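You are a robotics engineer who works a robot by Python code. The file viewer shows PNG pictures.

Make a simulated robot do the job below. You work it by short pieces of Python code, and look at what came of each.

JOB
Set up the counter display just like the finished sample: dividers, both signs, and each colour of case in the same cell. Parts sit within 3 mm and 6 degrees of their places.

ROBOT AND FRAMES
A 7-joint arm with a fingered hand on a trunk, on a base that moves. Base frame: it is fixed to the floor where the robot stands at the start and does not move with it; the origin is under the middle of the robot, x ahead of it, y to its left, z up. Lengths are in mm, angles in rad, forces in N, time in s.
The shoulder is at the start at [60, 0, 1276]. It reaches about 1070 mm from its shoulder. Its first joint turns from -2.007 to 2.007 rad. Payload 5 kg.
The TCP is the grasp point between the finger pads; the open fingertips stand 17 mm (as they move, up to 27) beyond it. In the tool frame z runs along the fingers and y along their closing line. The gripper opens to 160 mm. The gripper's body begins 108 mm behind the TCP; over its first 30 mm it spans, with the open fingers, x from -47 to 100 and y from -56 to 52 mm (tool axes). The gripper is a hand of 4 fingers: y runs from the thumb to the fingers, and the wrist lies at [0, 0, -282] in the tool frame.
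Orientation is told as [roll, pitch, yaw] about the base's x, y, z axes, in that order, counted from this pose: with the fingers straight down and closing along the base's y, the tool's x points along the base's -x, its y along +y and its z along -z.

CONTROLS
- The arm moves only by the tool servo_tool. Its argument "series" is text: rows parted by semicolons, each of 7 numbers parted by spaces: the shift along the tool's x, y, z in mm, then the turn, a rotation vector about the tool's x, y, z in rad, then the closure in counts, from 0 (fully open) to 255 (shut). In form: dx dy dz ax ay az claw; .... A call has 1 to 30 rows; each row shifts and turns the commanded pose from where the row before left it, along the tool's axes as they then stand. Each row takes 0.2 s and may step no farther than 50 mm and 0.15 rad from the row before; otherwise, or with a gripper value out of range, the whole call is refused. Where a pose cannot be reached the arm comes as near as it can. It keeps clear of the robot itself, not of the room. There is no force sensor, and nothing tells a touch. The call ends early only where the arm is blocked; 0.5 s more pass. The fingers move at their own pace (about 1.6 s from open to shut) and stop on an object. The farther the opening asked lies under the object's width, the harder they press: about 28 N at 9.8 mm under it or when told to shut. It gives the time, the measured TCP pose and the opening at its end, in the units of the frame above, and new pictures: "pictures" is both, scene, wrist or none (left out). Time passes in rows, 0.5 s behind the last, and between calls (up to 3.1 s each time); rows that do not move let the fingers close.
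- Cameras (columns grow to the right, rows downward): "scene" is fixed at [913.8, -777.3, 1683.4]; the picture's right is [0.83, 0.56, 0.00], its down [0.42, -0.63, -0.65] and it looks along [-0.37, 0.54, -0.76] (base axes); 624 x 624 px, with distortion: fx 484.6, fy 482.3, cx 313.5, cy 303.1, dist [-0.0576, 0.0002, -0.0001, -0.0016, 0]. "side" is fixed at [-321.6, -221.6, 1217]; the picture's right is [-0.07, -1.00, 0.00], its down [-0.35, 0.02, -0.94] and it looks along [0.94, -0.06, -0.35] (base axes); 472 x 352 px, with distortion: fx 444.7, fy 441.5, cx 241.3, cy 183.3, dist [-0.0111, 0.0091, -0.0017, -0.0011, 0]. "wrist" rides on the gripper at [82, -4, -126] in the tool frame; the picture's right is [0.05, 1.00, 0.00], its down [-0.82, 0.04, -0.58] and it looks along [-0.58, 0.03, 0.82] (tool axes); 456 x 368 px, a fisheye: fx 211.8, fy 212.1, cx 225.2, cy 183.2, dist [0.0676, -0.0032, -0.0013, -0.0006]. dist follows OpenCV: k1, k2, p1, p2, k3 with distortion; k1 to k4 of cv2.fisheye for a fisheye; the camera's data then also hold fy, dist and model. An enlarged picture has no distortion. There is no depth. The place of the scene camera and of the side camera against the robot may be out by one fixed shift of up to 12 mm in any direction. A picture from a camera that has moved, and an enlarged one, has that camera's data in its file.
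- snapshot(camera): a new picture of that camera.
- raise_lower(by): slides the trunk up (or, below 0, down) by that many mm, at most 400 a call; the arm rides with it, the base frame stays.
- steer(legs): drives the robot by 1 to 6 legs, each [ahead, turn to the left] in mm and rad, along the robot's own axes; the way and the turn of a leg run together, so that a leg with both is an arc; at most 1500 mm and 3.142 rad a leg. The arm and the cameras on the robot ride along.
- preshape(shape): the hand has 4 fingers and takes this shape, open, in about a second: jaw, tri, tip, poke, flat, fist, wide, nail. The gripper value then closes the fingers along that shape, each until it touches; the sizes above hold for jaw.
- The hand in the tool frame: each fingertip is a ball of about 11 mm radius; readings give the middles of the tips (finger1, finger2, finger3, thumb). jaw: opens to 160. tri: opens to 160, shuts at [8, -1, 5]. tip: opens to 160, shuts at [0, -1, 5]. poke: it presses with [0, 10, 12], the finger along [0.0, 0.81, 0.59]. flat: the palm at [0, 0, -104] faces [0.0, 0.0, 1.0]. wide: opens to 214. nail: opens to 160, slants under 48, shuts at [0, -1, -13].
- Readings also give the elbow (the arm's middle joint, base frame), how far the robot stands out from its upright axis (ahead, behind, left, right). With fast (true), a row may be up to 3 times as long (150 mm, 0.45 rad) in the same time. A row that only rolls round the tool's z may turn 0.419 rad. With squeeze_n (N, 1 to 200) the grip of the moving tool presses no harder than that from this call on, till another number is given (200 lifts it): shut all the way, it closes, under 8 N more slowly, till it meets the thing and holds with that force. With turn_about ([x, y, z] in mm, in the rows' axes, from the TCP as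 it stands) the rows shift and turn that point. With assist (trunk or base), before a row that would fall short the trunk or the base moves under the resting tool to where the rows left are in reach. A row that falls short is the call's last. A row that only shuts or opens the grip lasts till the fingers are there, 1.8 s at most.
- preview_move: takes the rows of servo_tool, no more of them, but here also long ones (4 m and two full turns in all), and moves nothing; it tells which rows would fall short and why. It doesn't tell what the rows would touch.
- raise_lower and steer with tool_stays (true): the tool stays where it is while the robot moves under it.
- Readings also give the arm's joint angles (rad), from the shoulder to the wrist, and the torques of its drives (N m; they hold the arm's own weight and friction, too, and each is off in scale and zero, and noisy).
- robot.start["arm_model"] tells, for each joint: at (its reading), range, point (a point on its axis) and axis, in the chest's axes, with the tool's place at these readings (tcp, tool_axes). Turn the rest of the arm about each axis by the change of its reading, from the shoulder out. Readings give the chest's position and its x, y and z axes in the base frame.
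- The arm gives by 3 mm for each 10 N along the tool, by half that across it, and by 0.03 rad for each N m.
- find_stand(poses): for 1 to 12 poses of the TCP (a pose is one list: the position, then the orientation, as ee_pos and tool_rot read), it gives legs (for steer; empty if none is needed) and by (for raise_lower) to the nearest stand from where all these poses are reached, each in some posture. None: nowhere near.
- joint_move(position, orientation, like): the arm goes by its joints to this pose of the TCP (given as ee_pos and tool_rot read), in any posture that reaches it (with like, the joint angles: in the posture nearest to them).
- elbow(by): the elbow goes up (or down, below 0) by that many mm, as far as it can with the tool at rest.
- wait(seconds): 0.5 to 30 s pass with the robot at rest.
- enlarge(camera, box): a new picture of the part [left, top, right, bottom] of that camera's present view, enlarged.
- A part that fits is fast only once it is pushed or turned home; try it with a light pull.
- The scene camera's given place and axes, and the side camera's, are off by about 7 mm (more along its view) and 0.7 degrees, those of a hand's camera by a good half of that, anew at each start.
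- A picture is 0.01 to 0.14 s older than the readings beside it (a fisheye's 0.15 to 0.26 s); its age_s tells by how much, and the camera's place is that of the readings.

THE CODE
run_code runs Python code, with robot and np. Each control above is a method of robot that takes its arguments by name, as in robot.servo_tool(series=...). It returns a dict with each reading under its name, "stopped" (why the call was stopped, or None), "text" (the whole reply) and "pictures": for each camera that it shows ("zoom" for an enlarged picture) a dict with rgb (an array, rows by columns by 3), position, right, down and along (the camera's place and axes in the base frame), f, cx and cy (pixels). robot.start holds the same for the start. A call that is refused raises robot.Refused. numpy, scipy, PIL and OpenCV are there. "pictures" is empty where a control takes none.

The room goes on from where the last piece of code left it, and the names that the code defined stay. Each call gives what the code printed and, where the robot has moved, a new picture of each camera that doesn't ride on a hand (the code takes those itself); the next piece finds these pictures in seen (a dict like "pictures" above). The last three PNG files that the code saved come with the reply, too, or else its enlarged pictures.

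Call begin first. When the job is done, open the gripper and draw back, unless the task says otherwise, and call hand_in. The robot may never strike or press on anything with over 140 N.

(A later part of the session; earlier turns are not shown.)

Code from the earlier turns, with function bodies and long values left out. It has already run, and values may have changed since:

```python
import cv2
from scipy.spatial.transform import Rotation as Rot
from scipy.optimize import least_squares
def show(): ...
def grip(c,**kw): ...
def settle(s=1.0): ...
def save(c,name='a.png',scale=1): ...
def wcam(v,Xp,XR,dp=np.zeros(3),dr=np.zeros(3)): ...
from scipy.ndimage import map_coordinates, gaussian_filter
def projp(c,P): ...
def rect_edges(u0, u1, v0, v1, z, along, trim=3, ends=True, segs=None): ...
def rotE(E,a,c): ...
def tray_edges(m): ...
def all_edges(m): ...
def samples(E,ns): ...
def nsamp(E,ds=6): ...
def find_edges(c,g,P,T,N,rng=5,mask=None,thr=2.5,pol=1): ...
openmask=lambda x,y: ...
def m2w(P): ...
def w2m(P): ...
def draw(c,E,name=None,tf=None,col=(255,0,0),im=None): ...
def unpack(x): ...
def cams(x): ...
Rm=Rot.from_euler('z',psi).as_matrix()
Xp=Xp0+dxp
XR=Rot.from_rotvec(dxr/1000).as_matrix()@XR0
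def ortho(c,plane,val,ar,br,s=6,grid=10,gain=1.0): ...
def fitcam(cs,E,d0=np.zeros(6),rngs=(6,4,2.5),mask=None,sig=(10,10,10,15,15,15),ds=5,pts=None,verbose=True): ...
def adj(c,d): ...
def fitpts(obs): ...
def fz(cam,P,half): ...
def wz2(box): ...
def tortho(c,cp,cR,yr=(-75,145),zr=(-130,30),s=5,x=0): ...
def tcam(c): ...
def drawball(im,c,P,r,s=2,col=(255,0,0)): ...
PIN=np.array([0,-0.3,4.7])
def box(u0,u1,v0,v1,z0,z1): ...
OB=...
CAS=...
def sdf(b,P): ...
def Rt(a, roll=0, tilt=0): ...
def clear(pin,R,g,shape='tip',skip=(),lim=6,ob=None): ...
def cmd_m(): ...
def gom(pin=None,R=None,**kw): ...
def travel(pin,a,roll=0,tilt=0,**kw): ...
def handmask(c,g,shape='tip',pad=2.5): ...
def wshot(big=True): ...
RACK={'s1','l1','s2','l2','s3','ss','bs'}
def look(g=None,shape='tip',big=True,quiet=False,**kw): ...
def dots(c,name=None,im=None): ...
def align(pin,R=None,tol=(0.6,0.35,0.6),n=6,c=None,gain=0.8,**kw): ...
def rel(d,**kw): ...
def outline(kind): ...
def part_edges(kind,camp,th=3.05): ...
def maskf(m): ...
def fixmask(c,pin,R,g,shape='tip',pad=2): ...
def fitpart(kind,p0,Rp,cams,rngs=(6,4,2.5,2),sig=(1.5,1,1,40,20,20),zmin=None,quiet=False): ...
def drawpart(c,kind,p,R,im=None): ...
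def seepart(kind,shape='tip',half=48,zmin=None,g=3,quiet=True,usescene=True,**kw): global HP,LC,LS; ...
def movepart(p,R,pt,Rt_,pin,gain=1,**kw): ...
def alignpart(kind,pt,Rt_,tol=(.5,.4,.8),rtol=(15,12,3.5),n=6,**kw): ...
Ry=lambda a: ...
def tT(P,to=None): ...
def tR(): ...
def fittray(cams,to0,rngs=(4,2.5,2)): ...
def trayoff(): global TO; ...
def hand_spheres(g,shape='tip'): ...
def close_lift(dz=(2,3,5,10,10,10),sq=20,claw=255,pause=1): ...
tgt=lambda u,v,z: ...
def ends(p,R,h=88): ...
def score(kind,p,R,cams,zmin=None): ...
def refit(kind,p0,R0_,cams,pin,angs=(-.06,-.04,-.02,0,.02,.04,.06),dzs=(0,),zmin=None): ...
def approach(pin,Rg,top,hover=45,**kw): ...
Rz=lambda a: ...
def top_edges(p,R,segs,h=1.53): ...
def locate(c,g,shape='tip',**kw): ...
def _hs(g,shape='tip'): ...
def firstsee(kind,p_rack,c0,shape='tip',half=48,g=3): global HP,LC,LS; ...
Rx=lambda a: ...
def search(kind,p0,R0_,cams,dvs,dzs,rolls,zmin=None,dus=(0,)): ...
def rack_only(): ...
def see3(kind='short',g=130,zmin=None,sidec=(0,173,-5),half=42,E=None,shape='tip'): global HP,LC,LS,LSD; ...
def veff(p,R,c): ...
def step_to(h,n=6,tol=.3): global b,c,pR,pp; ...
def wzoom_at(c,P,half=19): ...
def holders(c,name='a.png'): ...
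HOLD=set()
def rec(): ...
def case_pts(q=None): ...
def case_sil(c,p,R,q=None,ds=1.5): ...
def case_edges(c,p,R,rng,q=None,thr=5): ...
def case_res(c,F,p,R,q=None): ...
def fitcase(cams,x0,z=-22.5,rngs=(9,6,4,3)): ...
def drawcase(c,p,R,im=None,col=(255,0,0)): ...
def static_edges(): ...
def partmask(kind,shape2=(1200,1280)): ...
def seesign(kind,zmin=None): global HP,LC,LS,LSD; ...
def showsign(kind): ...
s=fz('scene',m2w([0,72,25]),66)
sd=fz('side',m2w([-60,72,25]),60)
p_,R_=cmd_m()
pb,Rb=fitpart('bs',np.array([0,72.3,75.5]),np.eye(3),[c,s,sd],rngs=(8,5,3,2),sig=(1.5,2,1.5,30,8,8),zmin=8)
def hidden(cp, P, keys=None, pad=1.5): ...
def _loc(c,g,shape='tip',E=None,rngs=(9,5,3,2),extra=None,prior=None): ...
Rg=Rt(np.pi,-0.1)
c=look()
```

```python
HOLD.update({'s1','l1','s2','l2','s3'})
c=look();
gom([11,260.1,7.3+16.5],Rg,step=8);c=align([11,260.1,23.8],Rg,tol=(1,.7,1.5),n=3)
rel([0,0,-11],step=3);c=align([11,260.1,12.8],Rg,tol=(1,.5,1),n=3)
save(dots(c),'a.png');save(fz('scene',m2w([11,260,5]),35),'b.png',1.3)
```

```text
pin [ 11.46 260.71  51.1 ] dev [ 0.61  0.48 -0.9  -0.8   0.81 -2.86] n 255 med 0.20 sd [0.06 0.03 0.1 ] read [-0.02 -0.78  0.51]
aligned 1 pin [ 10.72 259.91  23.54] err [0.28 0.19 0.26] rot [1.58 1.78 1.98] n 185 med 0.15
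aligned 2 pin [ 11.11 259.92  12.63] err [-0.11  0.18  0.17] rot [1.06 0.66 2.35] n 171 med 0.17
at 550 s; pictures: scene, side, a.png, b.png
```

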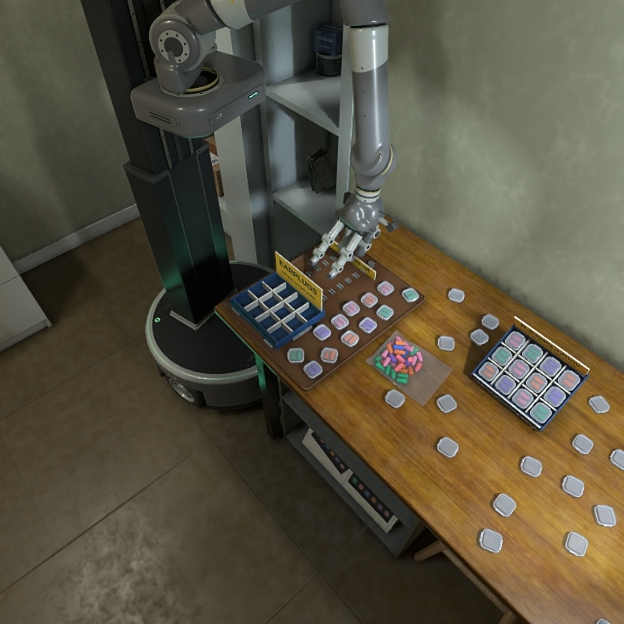

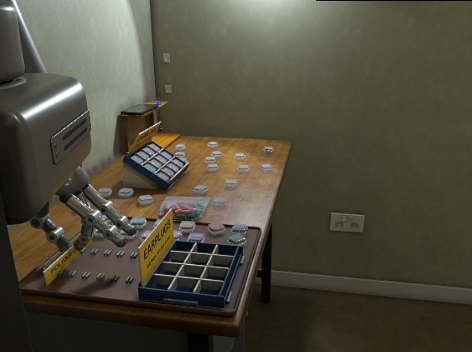

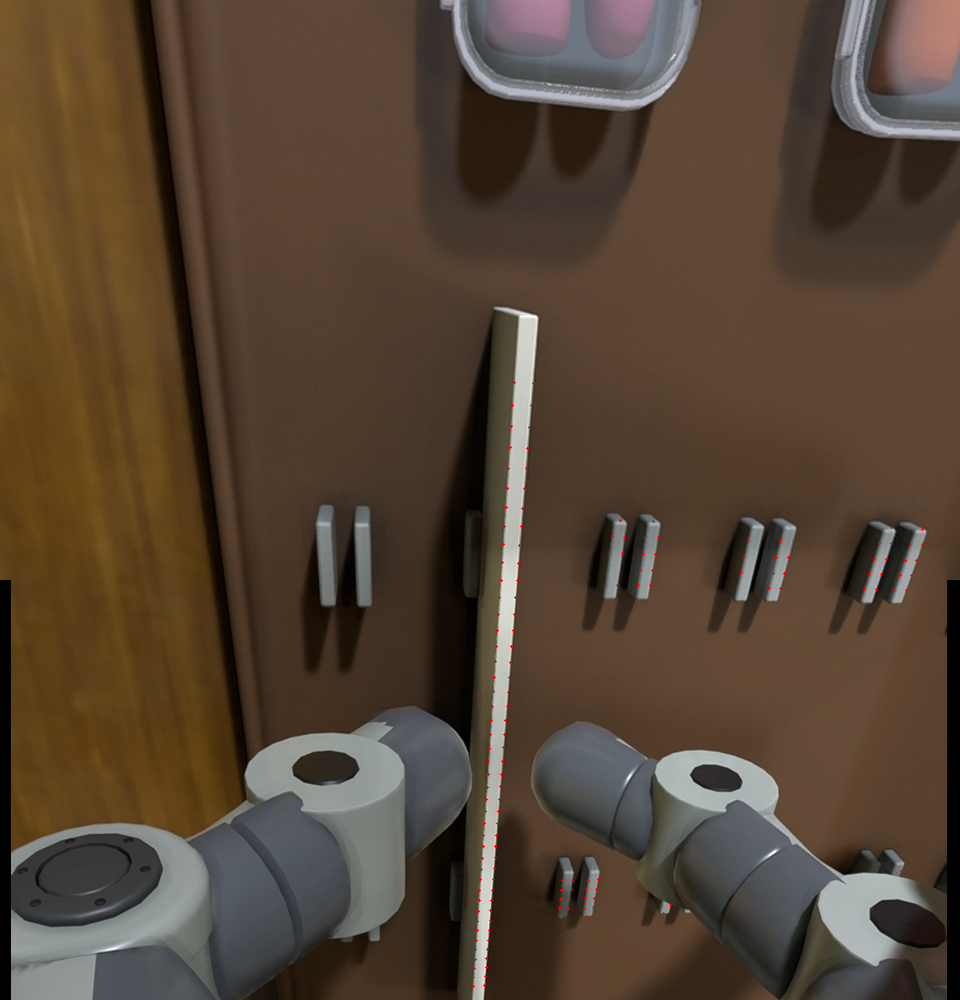

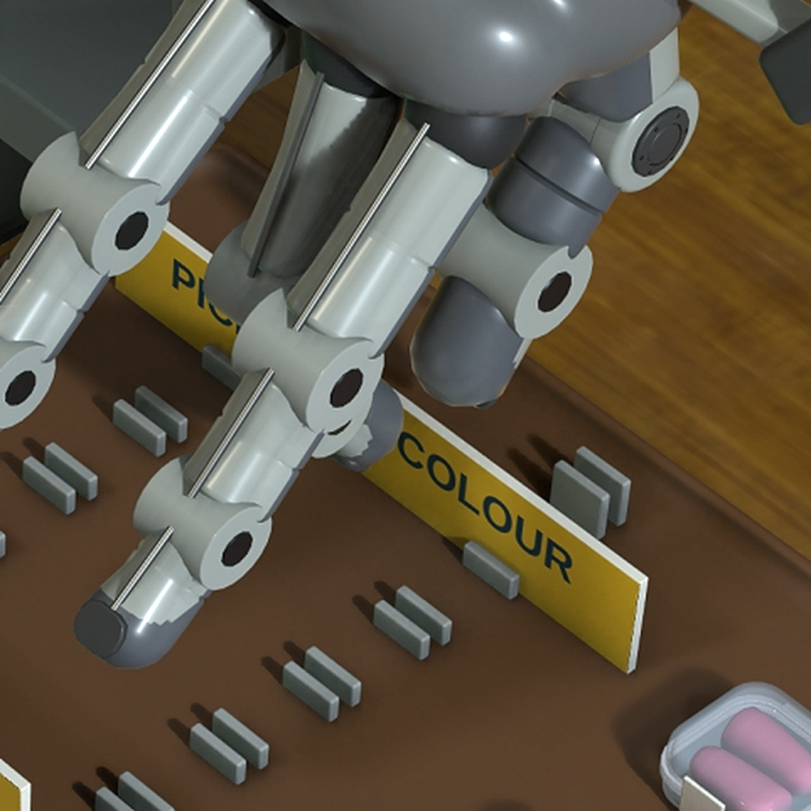

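```python
rel([0,0,-10],step=3);c0=align([11,260.1,2.8],Rg,tol=(1,.4,.6),n=5)
close_lift(dz=(2,3,5,10,10,10),sq=20)
RACK.discard('ss');OBss=OB.pop('ss')
pp,pR,c=firstsee('ss',[0,260.14,7.3],c0,half=50)
```

```text
aligned 1 pin [ 10.69 260.1    2.24] err [0.31 0.   0.56] rot [1.38 0.19 2.65] n 160 med 0.18
closed 1.0 [[29.8, 100.5, 3.5], [0.2, 9.1, 4.6], [-29.9, 94.2, 4.9], [0.3, -11.9, 2.7]]
part [  2.04 260.66  48.3 ] rot [19.7  -2.   -1.64] d [ 0.49  0.03  1.36 18.45 -2.61 -0.98] [188, 102] [0.43, 0.32]
at 556 s; pictures: scene, side, a.png, b.png
```

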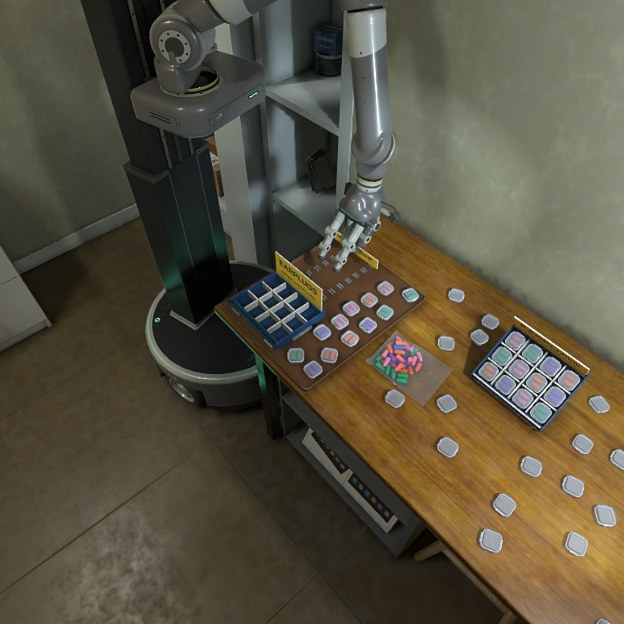

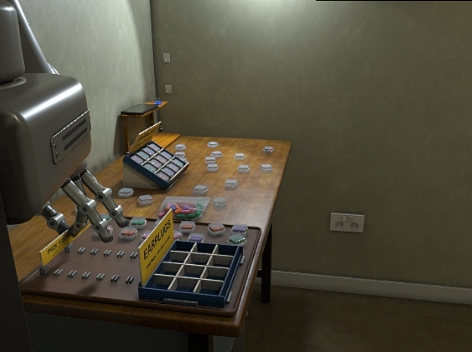

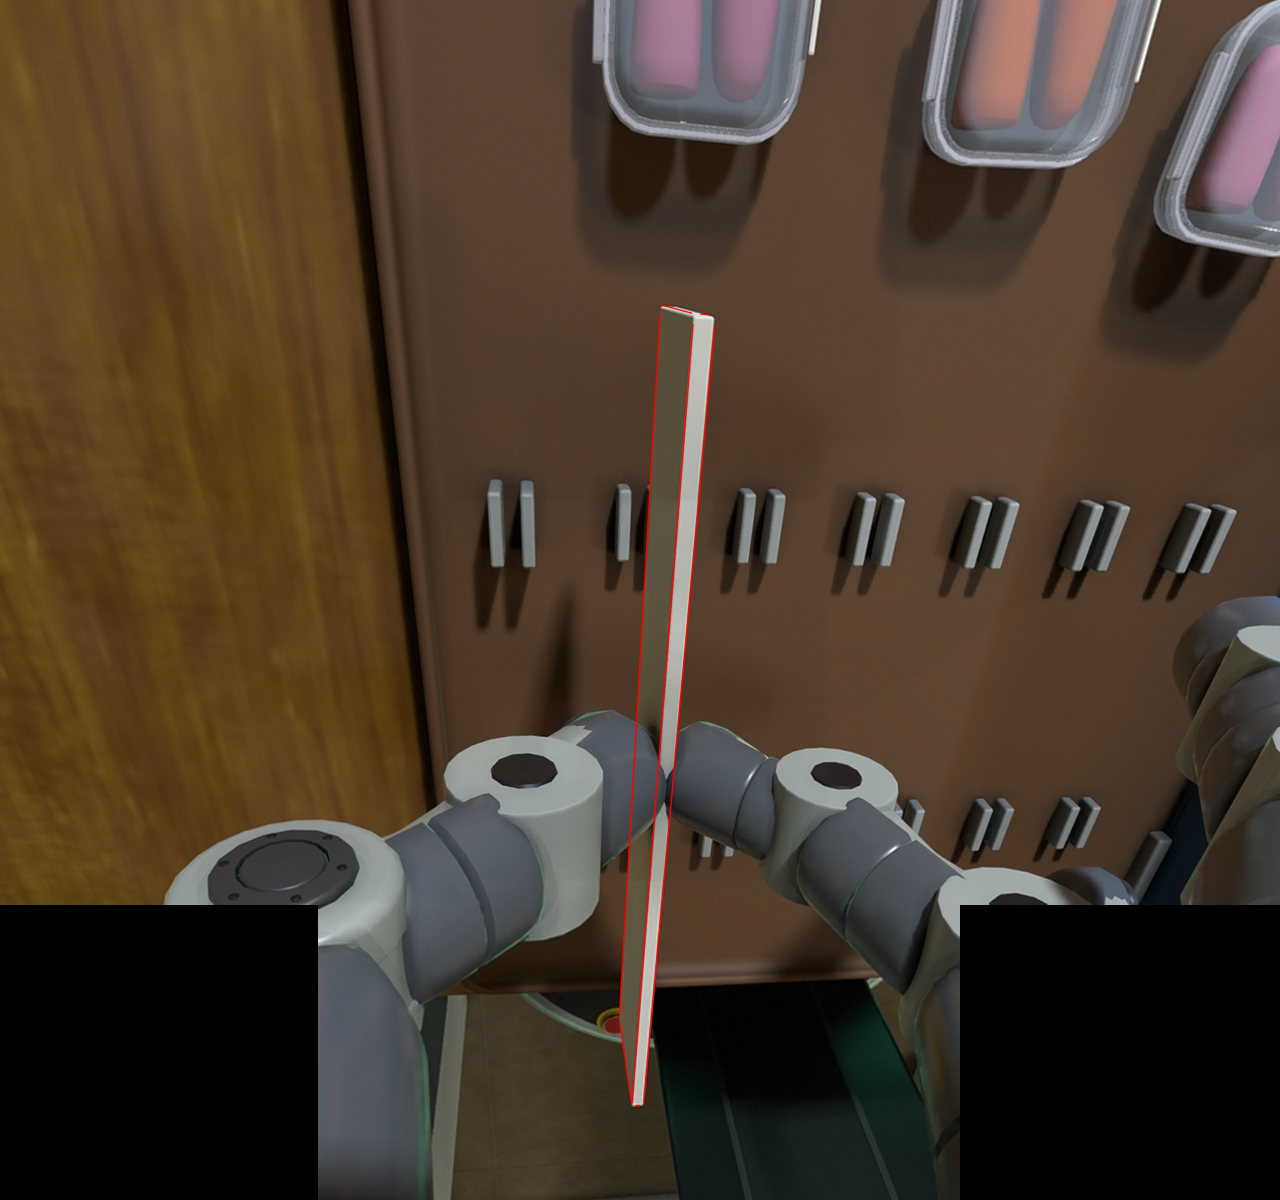

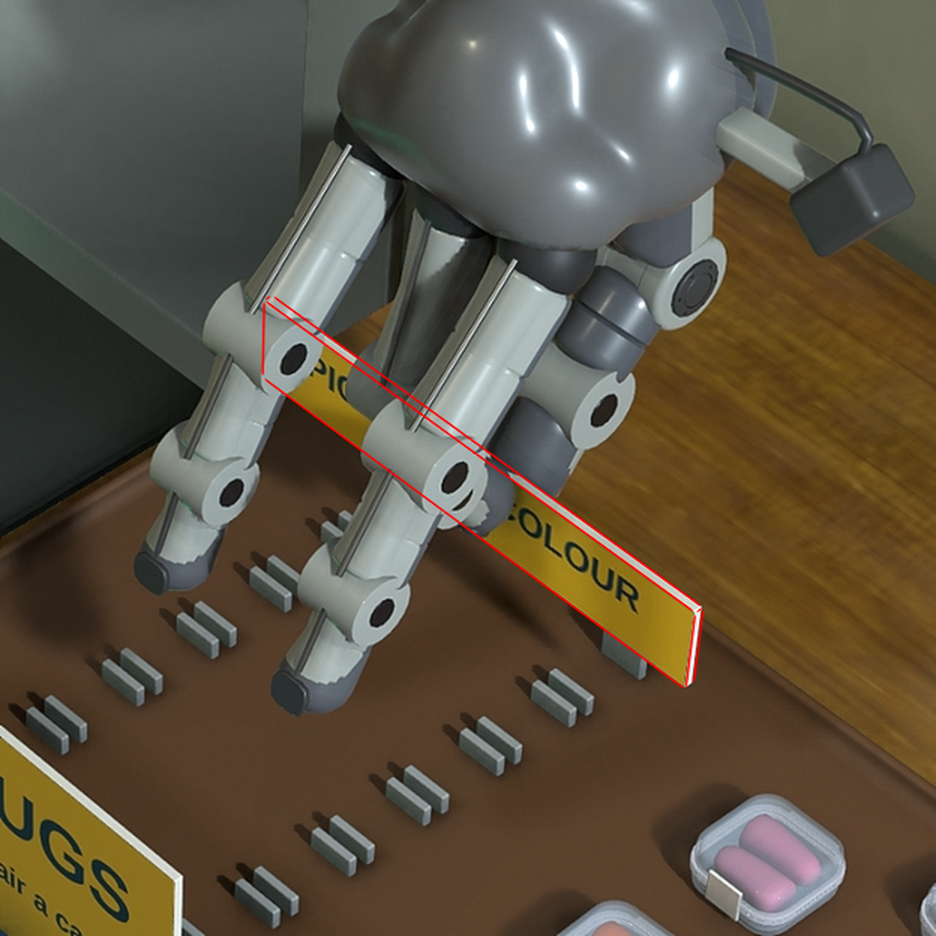

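```python
p_,_=cmd_m();gom([p_[0],p_[1],132],step=15,w=0);gom([10,-70.5,132],step=22,w=0);gom([10,-70.5,36],step=12)
HOLD.clear();t=trayoff();pp,pR,c,b=seesign('ss');showsign('ss')
```

```text
tray offset [-0.36  0.38  0.39]
 top [ -0.31 -70.46  41.24] rot [22.46 -0.09  0.79] pin [ 10.45 -70.8   35.35] slip [-0.57 -0.31  0.52] bottom u 0.0 v [-70.21 -70.14] z [11.24 11.26] n 390 0.26
at 565 s; pictures: scene, side, a.png, b.png, c.png
```

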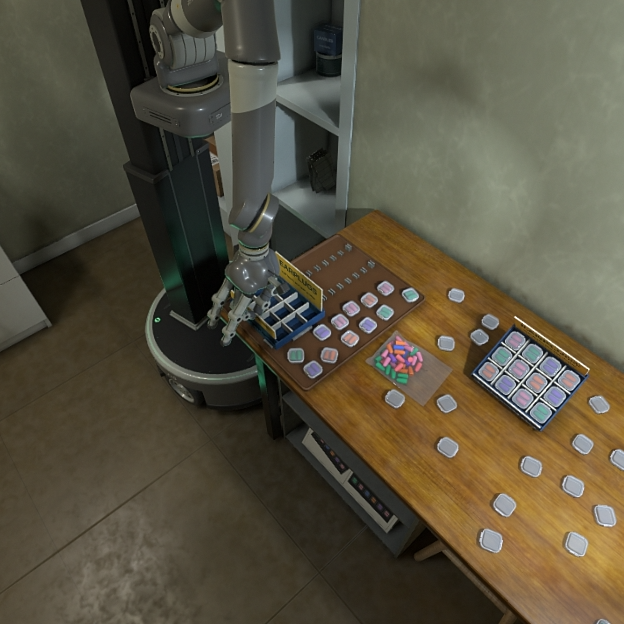

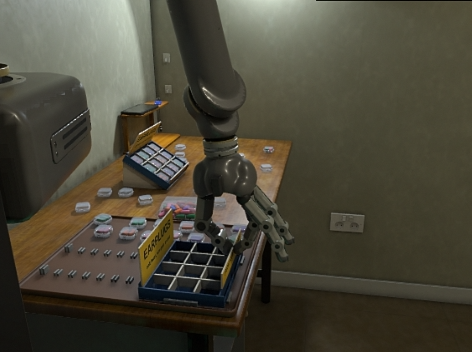

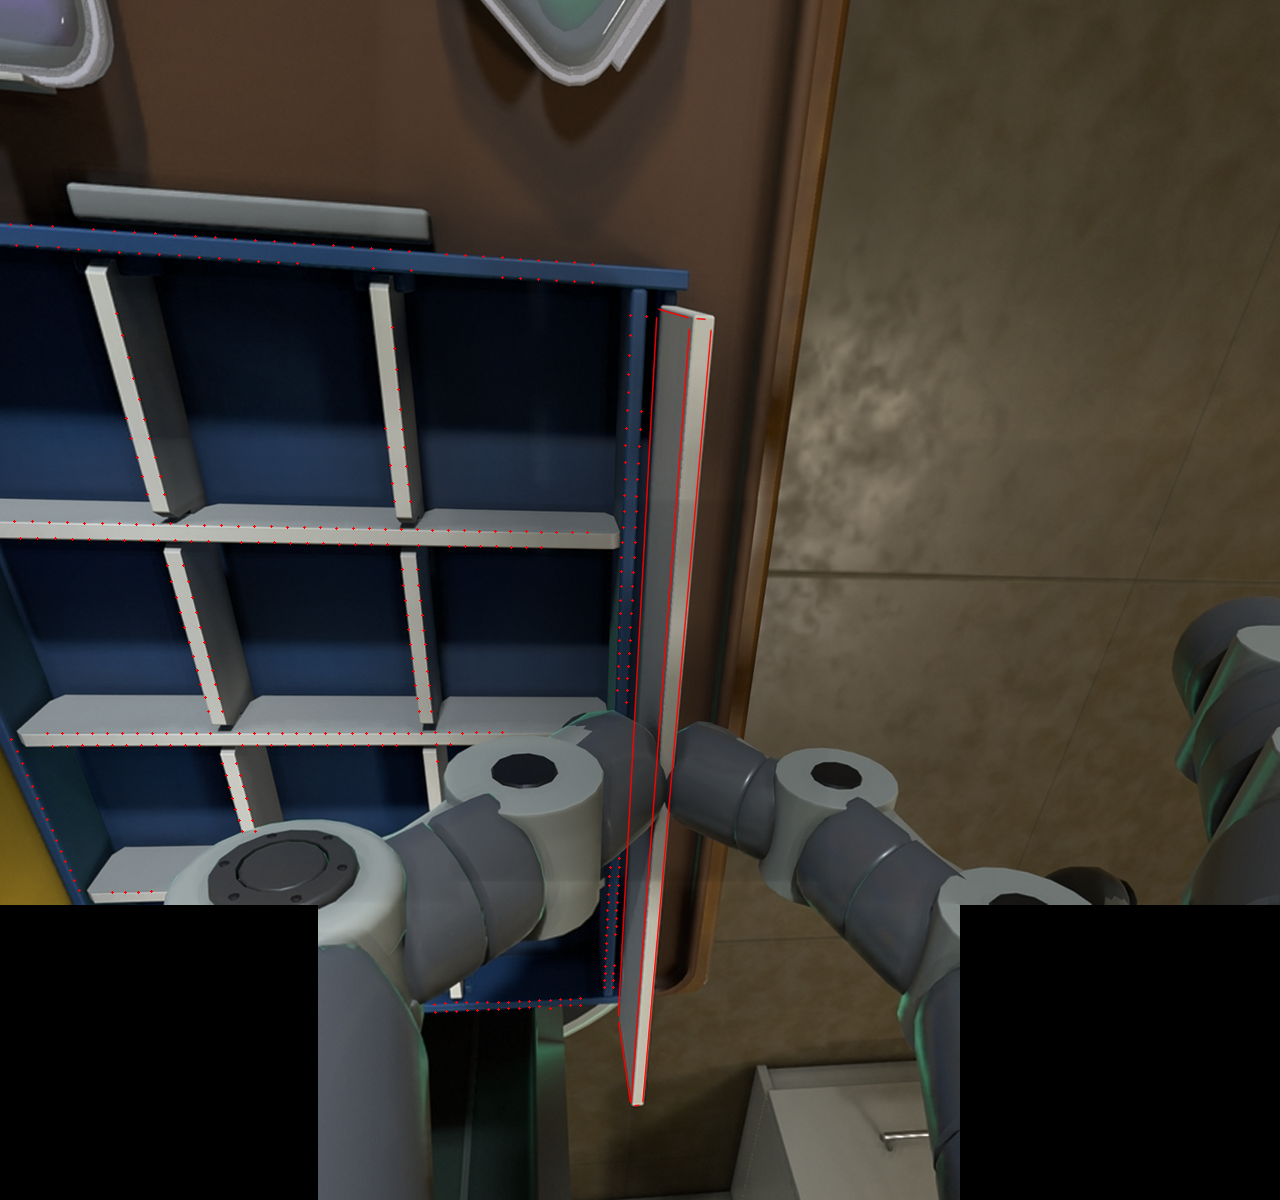

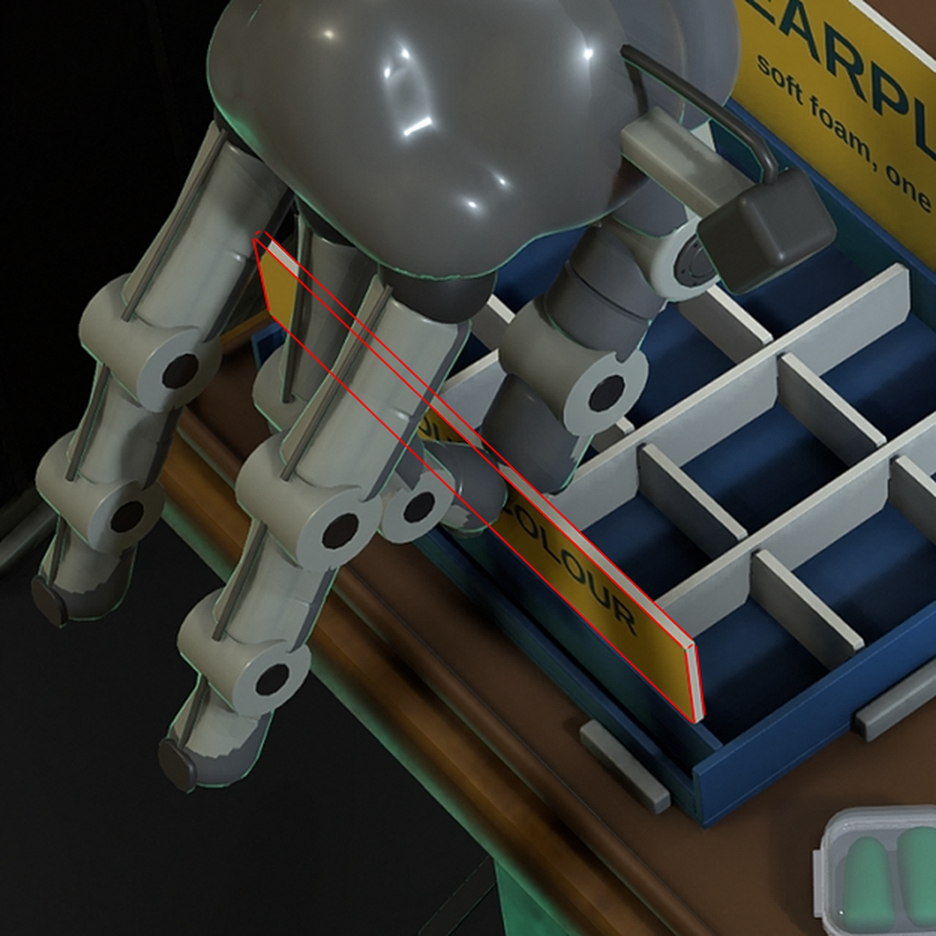

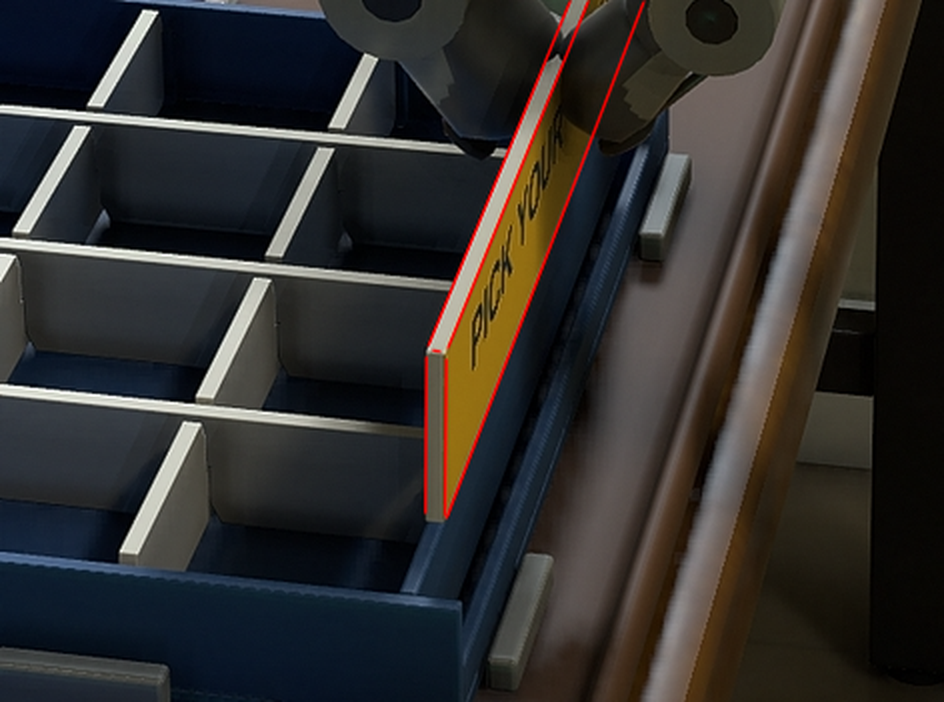

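```python
sd=fz('side',m2w([-70,-70,-8]),20);s=fz('scene',m2w([80,-72,-8]),14)
A=ortho(s,'v',-74.9,(50,100),(-26,6),s=16,grid=5,gain=1.8);B=ortho(sd,'v',-74.9,(-95,-45),(-26,6),s=16,grid=5,gain=1.8);save(np.vstack([A,B]),'a.png');save(np.clip(255*(sd['rgb']/255.)**.55,0,255).astype(np.uint8),'b.png',2)
save(np.clip(255*(s['rgb']/255.)**.55,0,255).astype(np.uint8),'c.png',1.2)
```

```text
at 565 s; pictures: a.png, b.png, c.png
```

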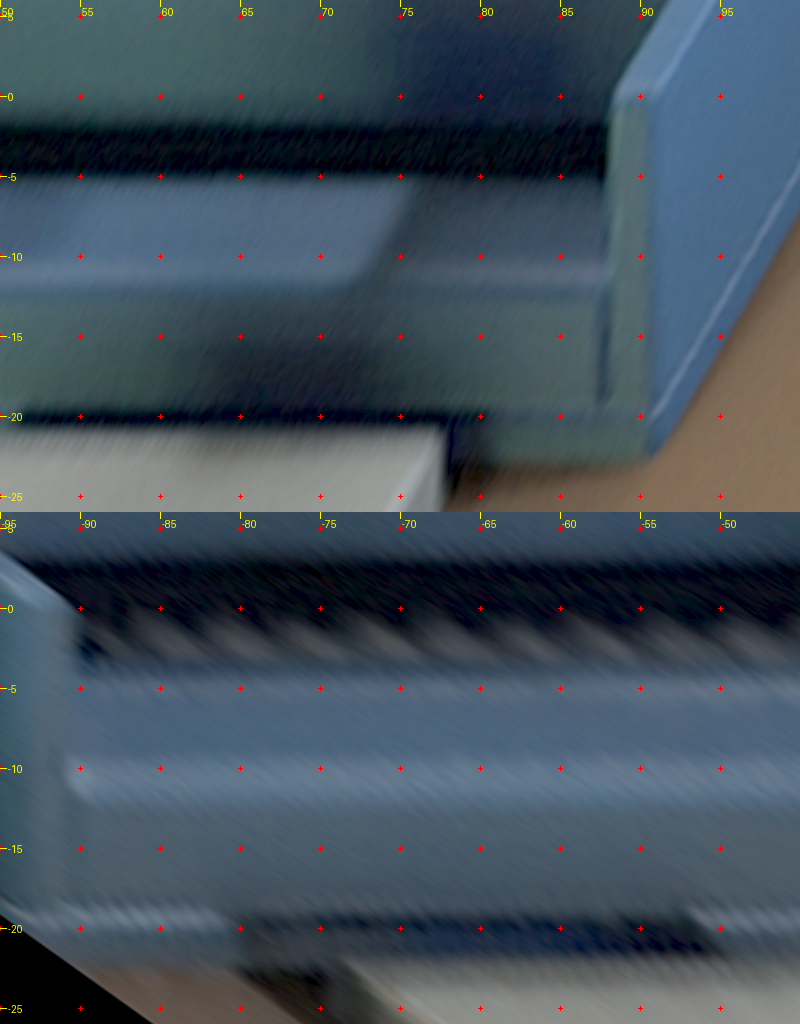

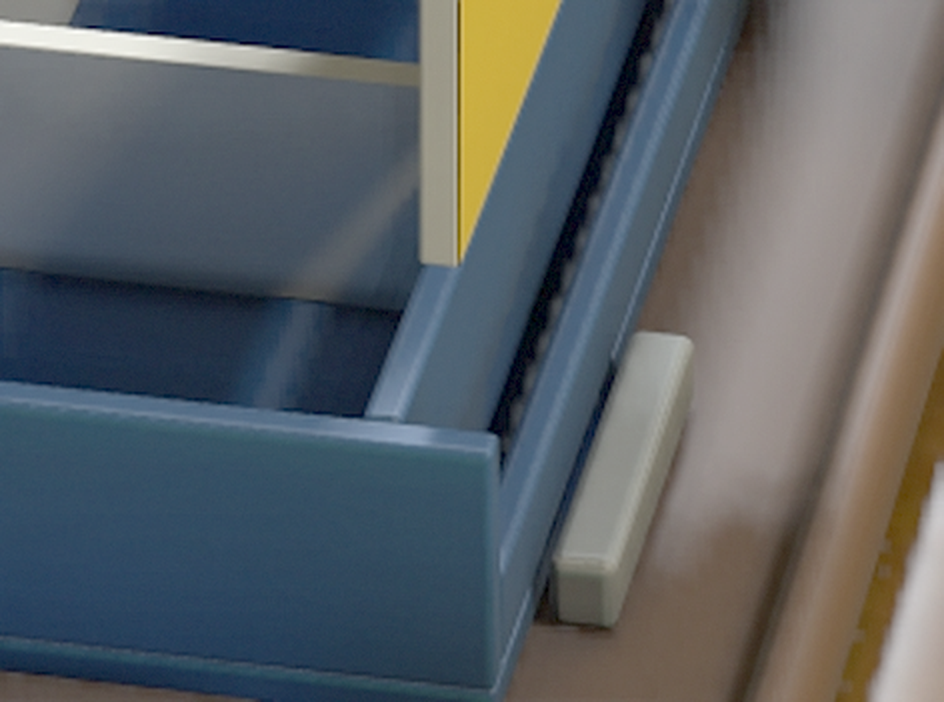

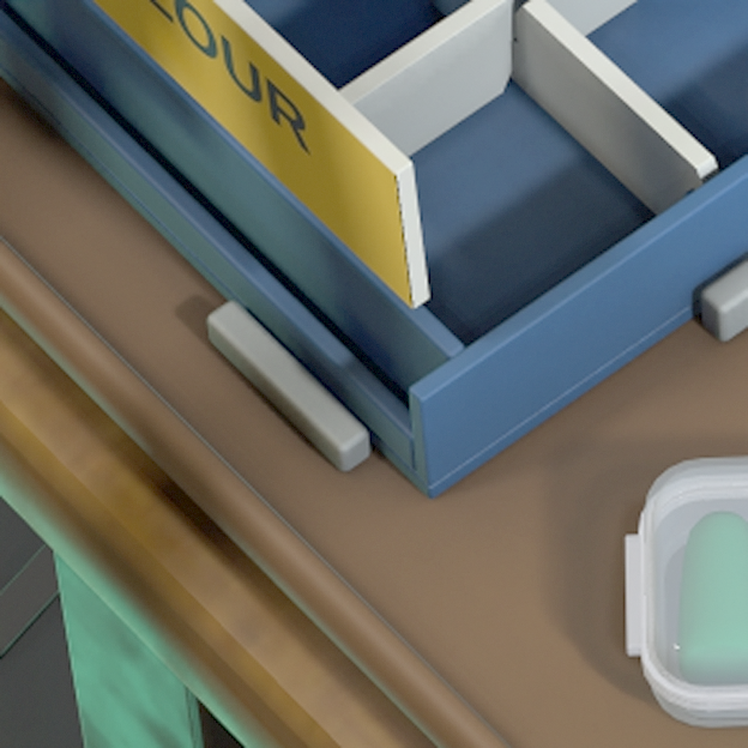

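```python
movepart(pp,pR,tgt(0,-70.8,33.5),tR()@Rx(0.005),c['pin'],step=3);pp,pR,c,b=seesign('ss')
print(cmd_m()[0])
```

```text
top [ -1.07 -70.99  35.02] rot [11.71 -0.46  0.67] pin [  9.84 -71.42  29.24] slip [-0.14 -0.02  0.09] bottom u -0.7 v [-71.05 -71.  ] z [4.99 5.06] n 347 0.25
[  9.98 -70.56  28.27]
at 566 s; pictures: scene, side, 2152_zoom.png, 2153_zoom.png, 2154_zoom.png
```

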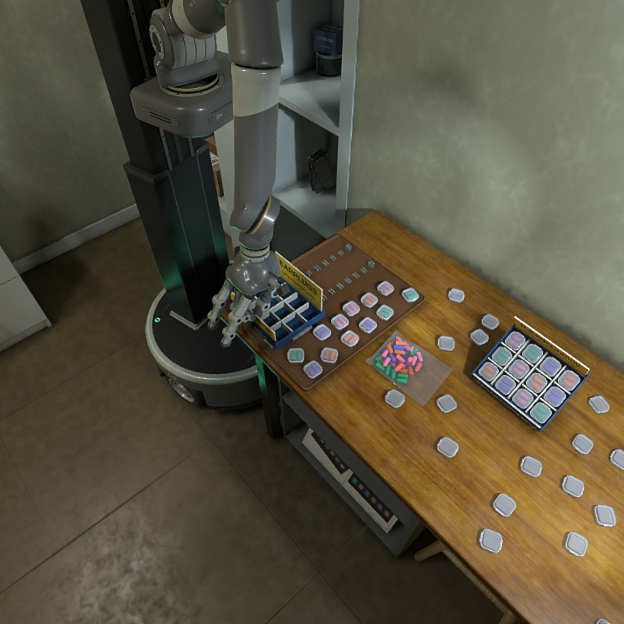

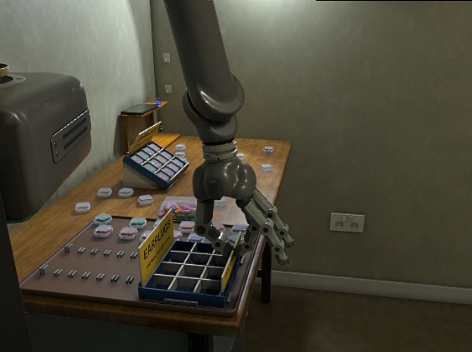

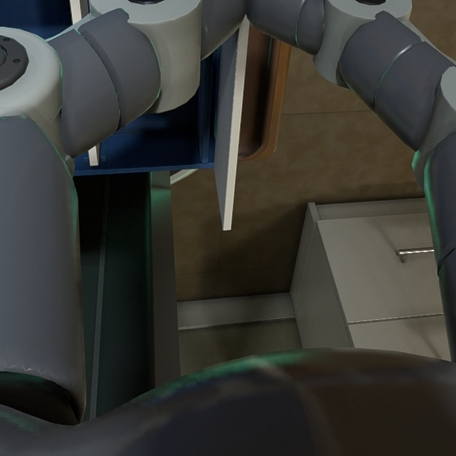

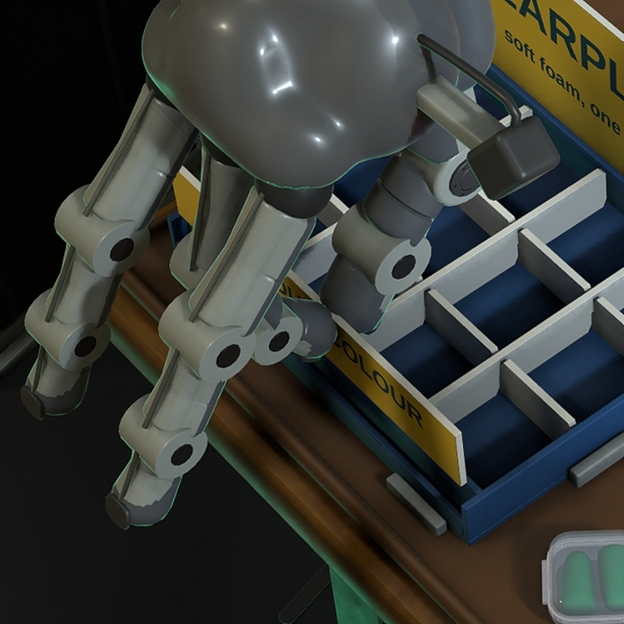

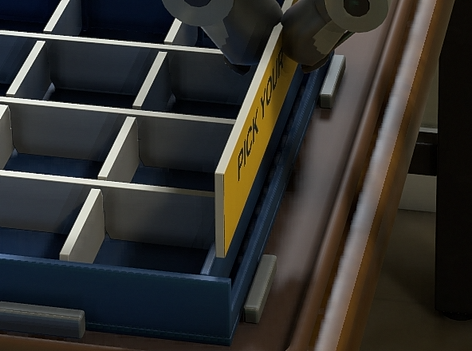

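```python
rel([0.4,0,-9],step=2);pp,pR,c,b=seesign('ss',zmin=2);showsign('ss');print(cmd_m()[0])
```

```text
top [  0.33 -71.64  25.88] rot [4.99 0.51 1.28] pin [ 11.22 -72.21  20.47] slip [ 0.02 -0.19  0.36] bottom u 0.6 v [-71.95 -71.8 ] z [-4.08 -4.17] n 343 0.27
[ 10.38 -70.56  19.26]
at 568 s; pictures: scene, side, a.png, b.png, c.png
```

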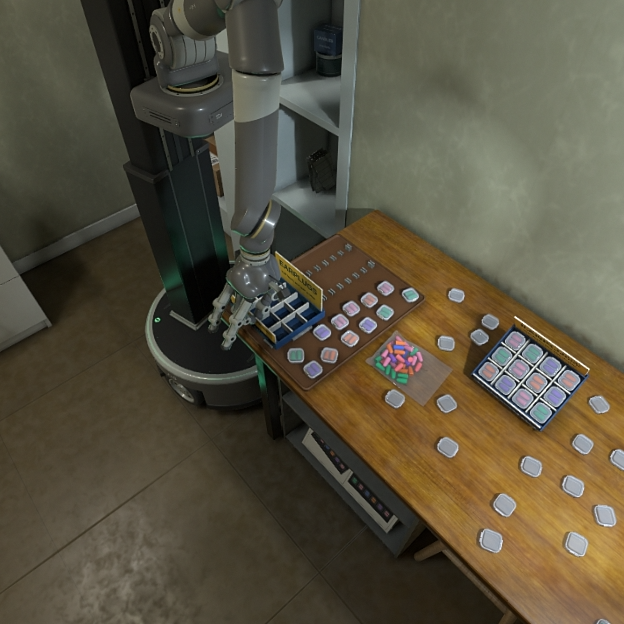

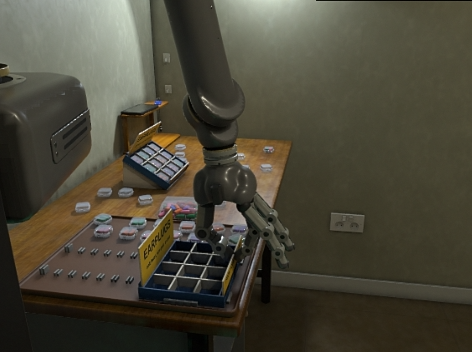

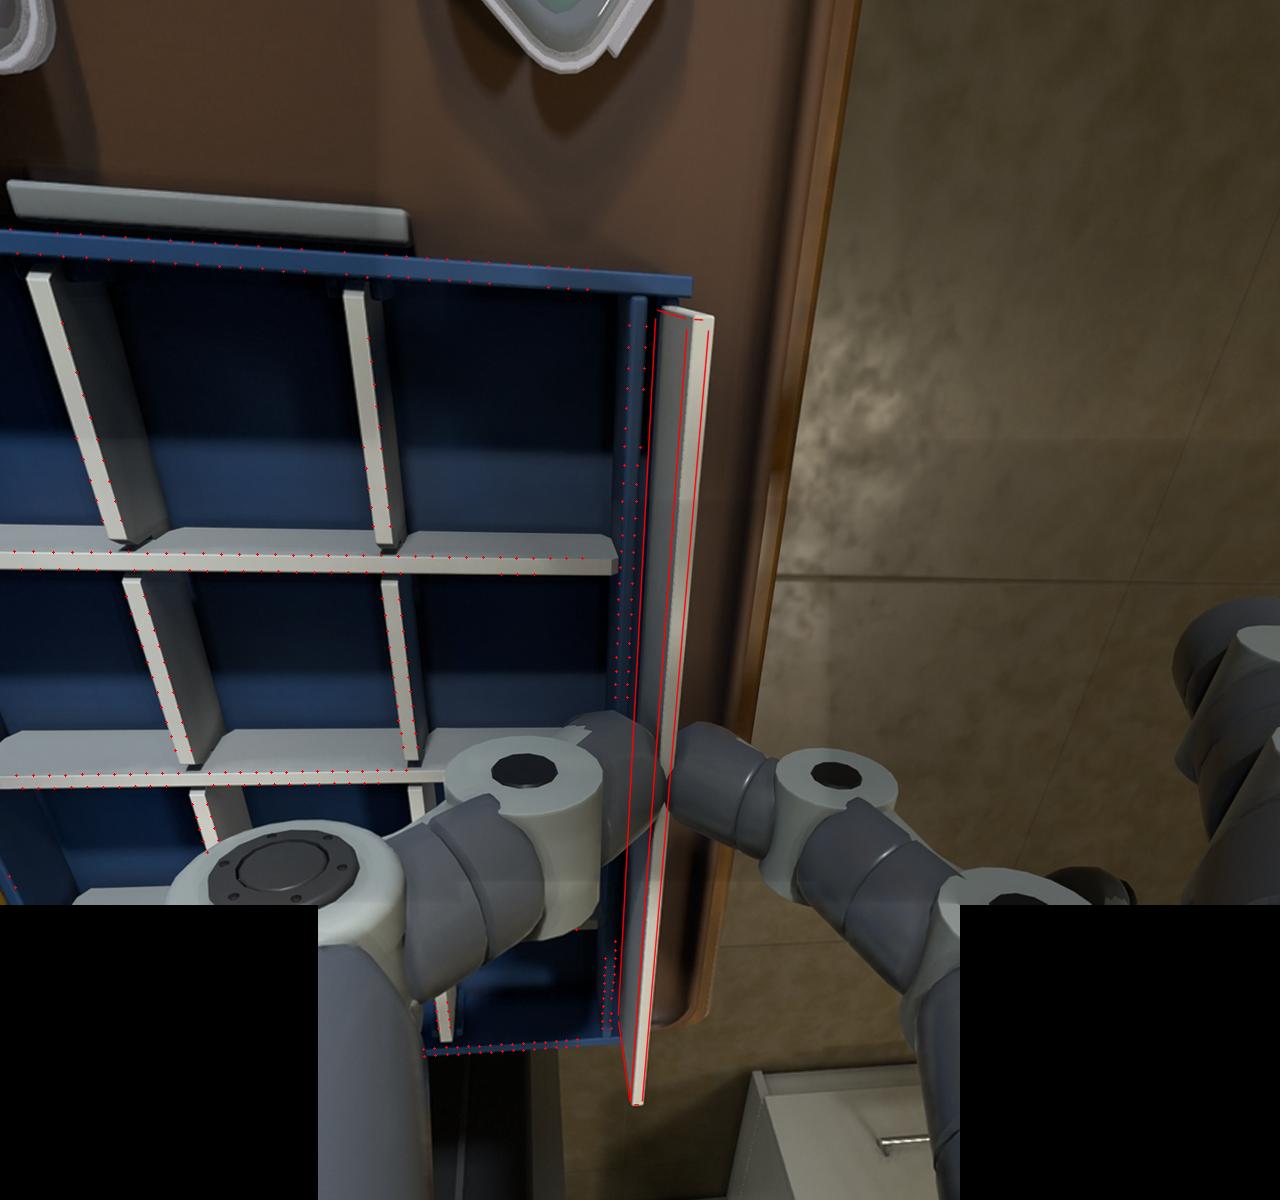

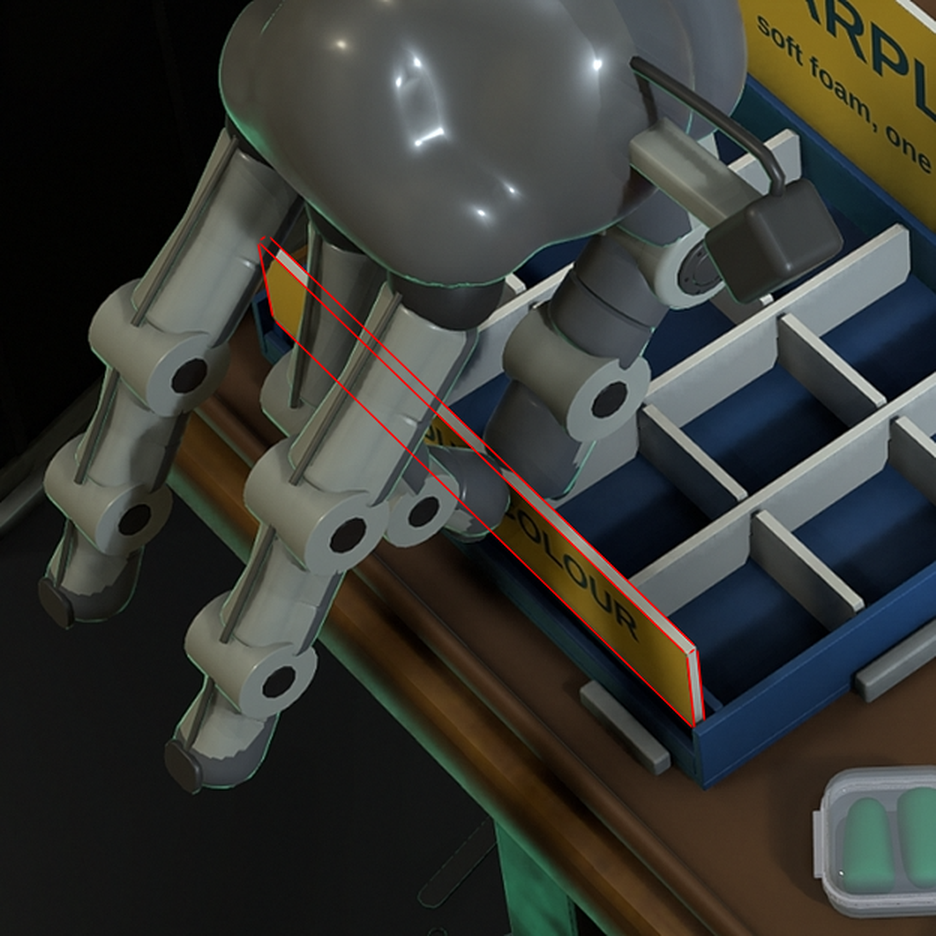

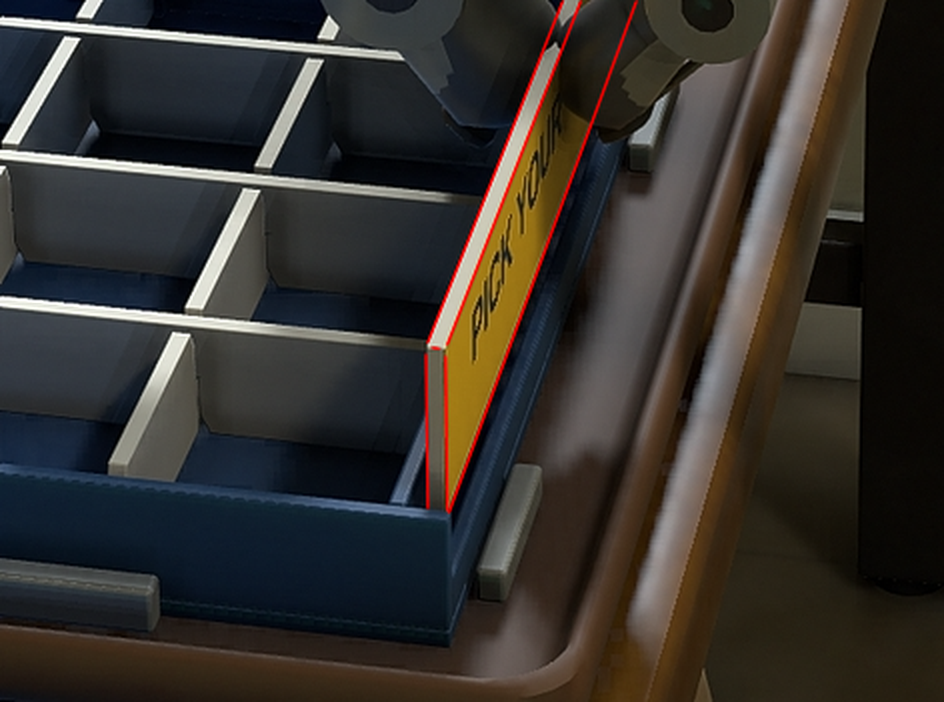

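```python
rel([-0.3,2.1,-1],step=1.5,w=0);rel([0,0,-4],step=2);pp,pR,c,b=seesign('ss',zmin=2);showsign('ss');print(cmd_m()[0])
```

```text
top [ -0.83 -69.28  19.43] rot [3.96 3.67 2.6 ] pin [ 10.26 -69.83  13.91] slip [-0.21  0.01 -0.09] bottom u -0.6 v [-69.73 -69.35] z [-10.25 -10.89] n 293 0.25
[ 10.08 -68.46  14.26]
at 570 s; pictures: scene, side, a.png, b.png, c.png
```

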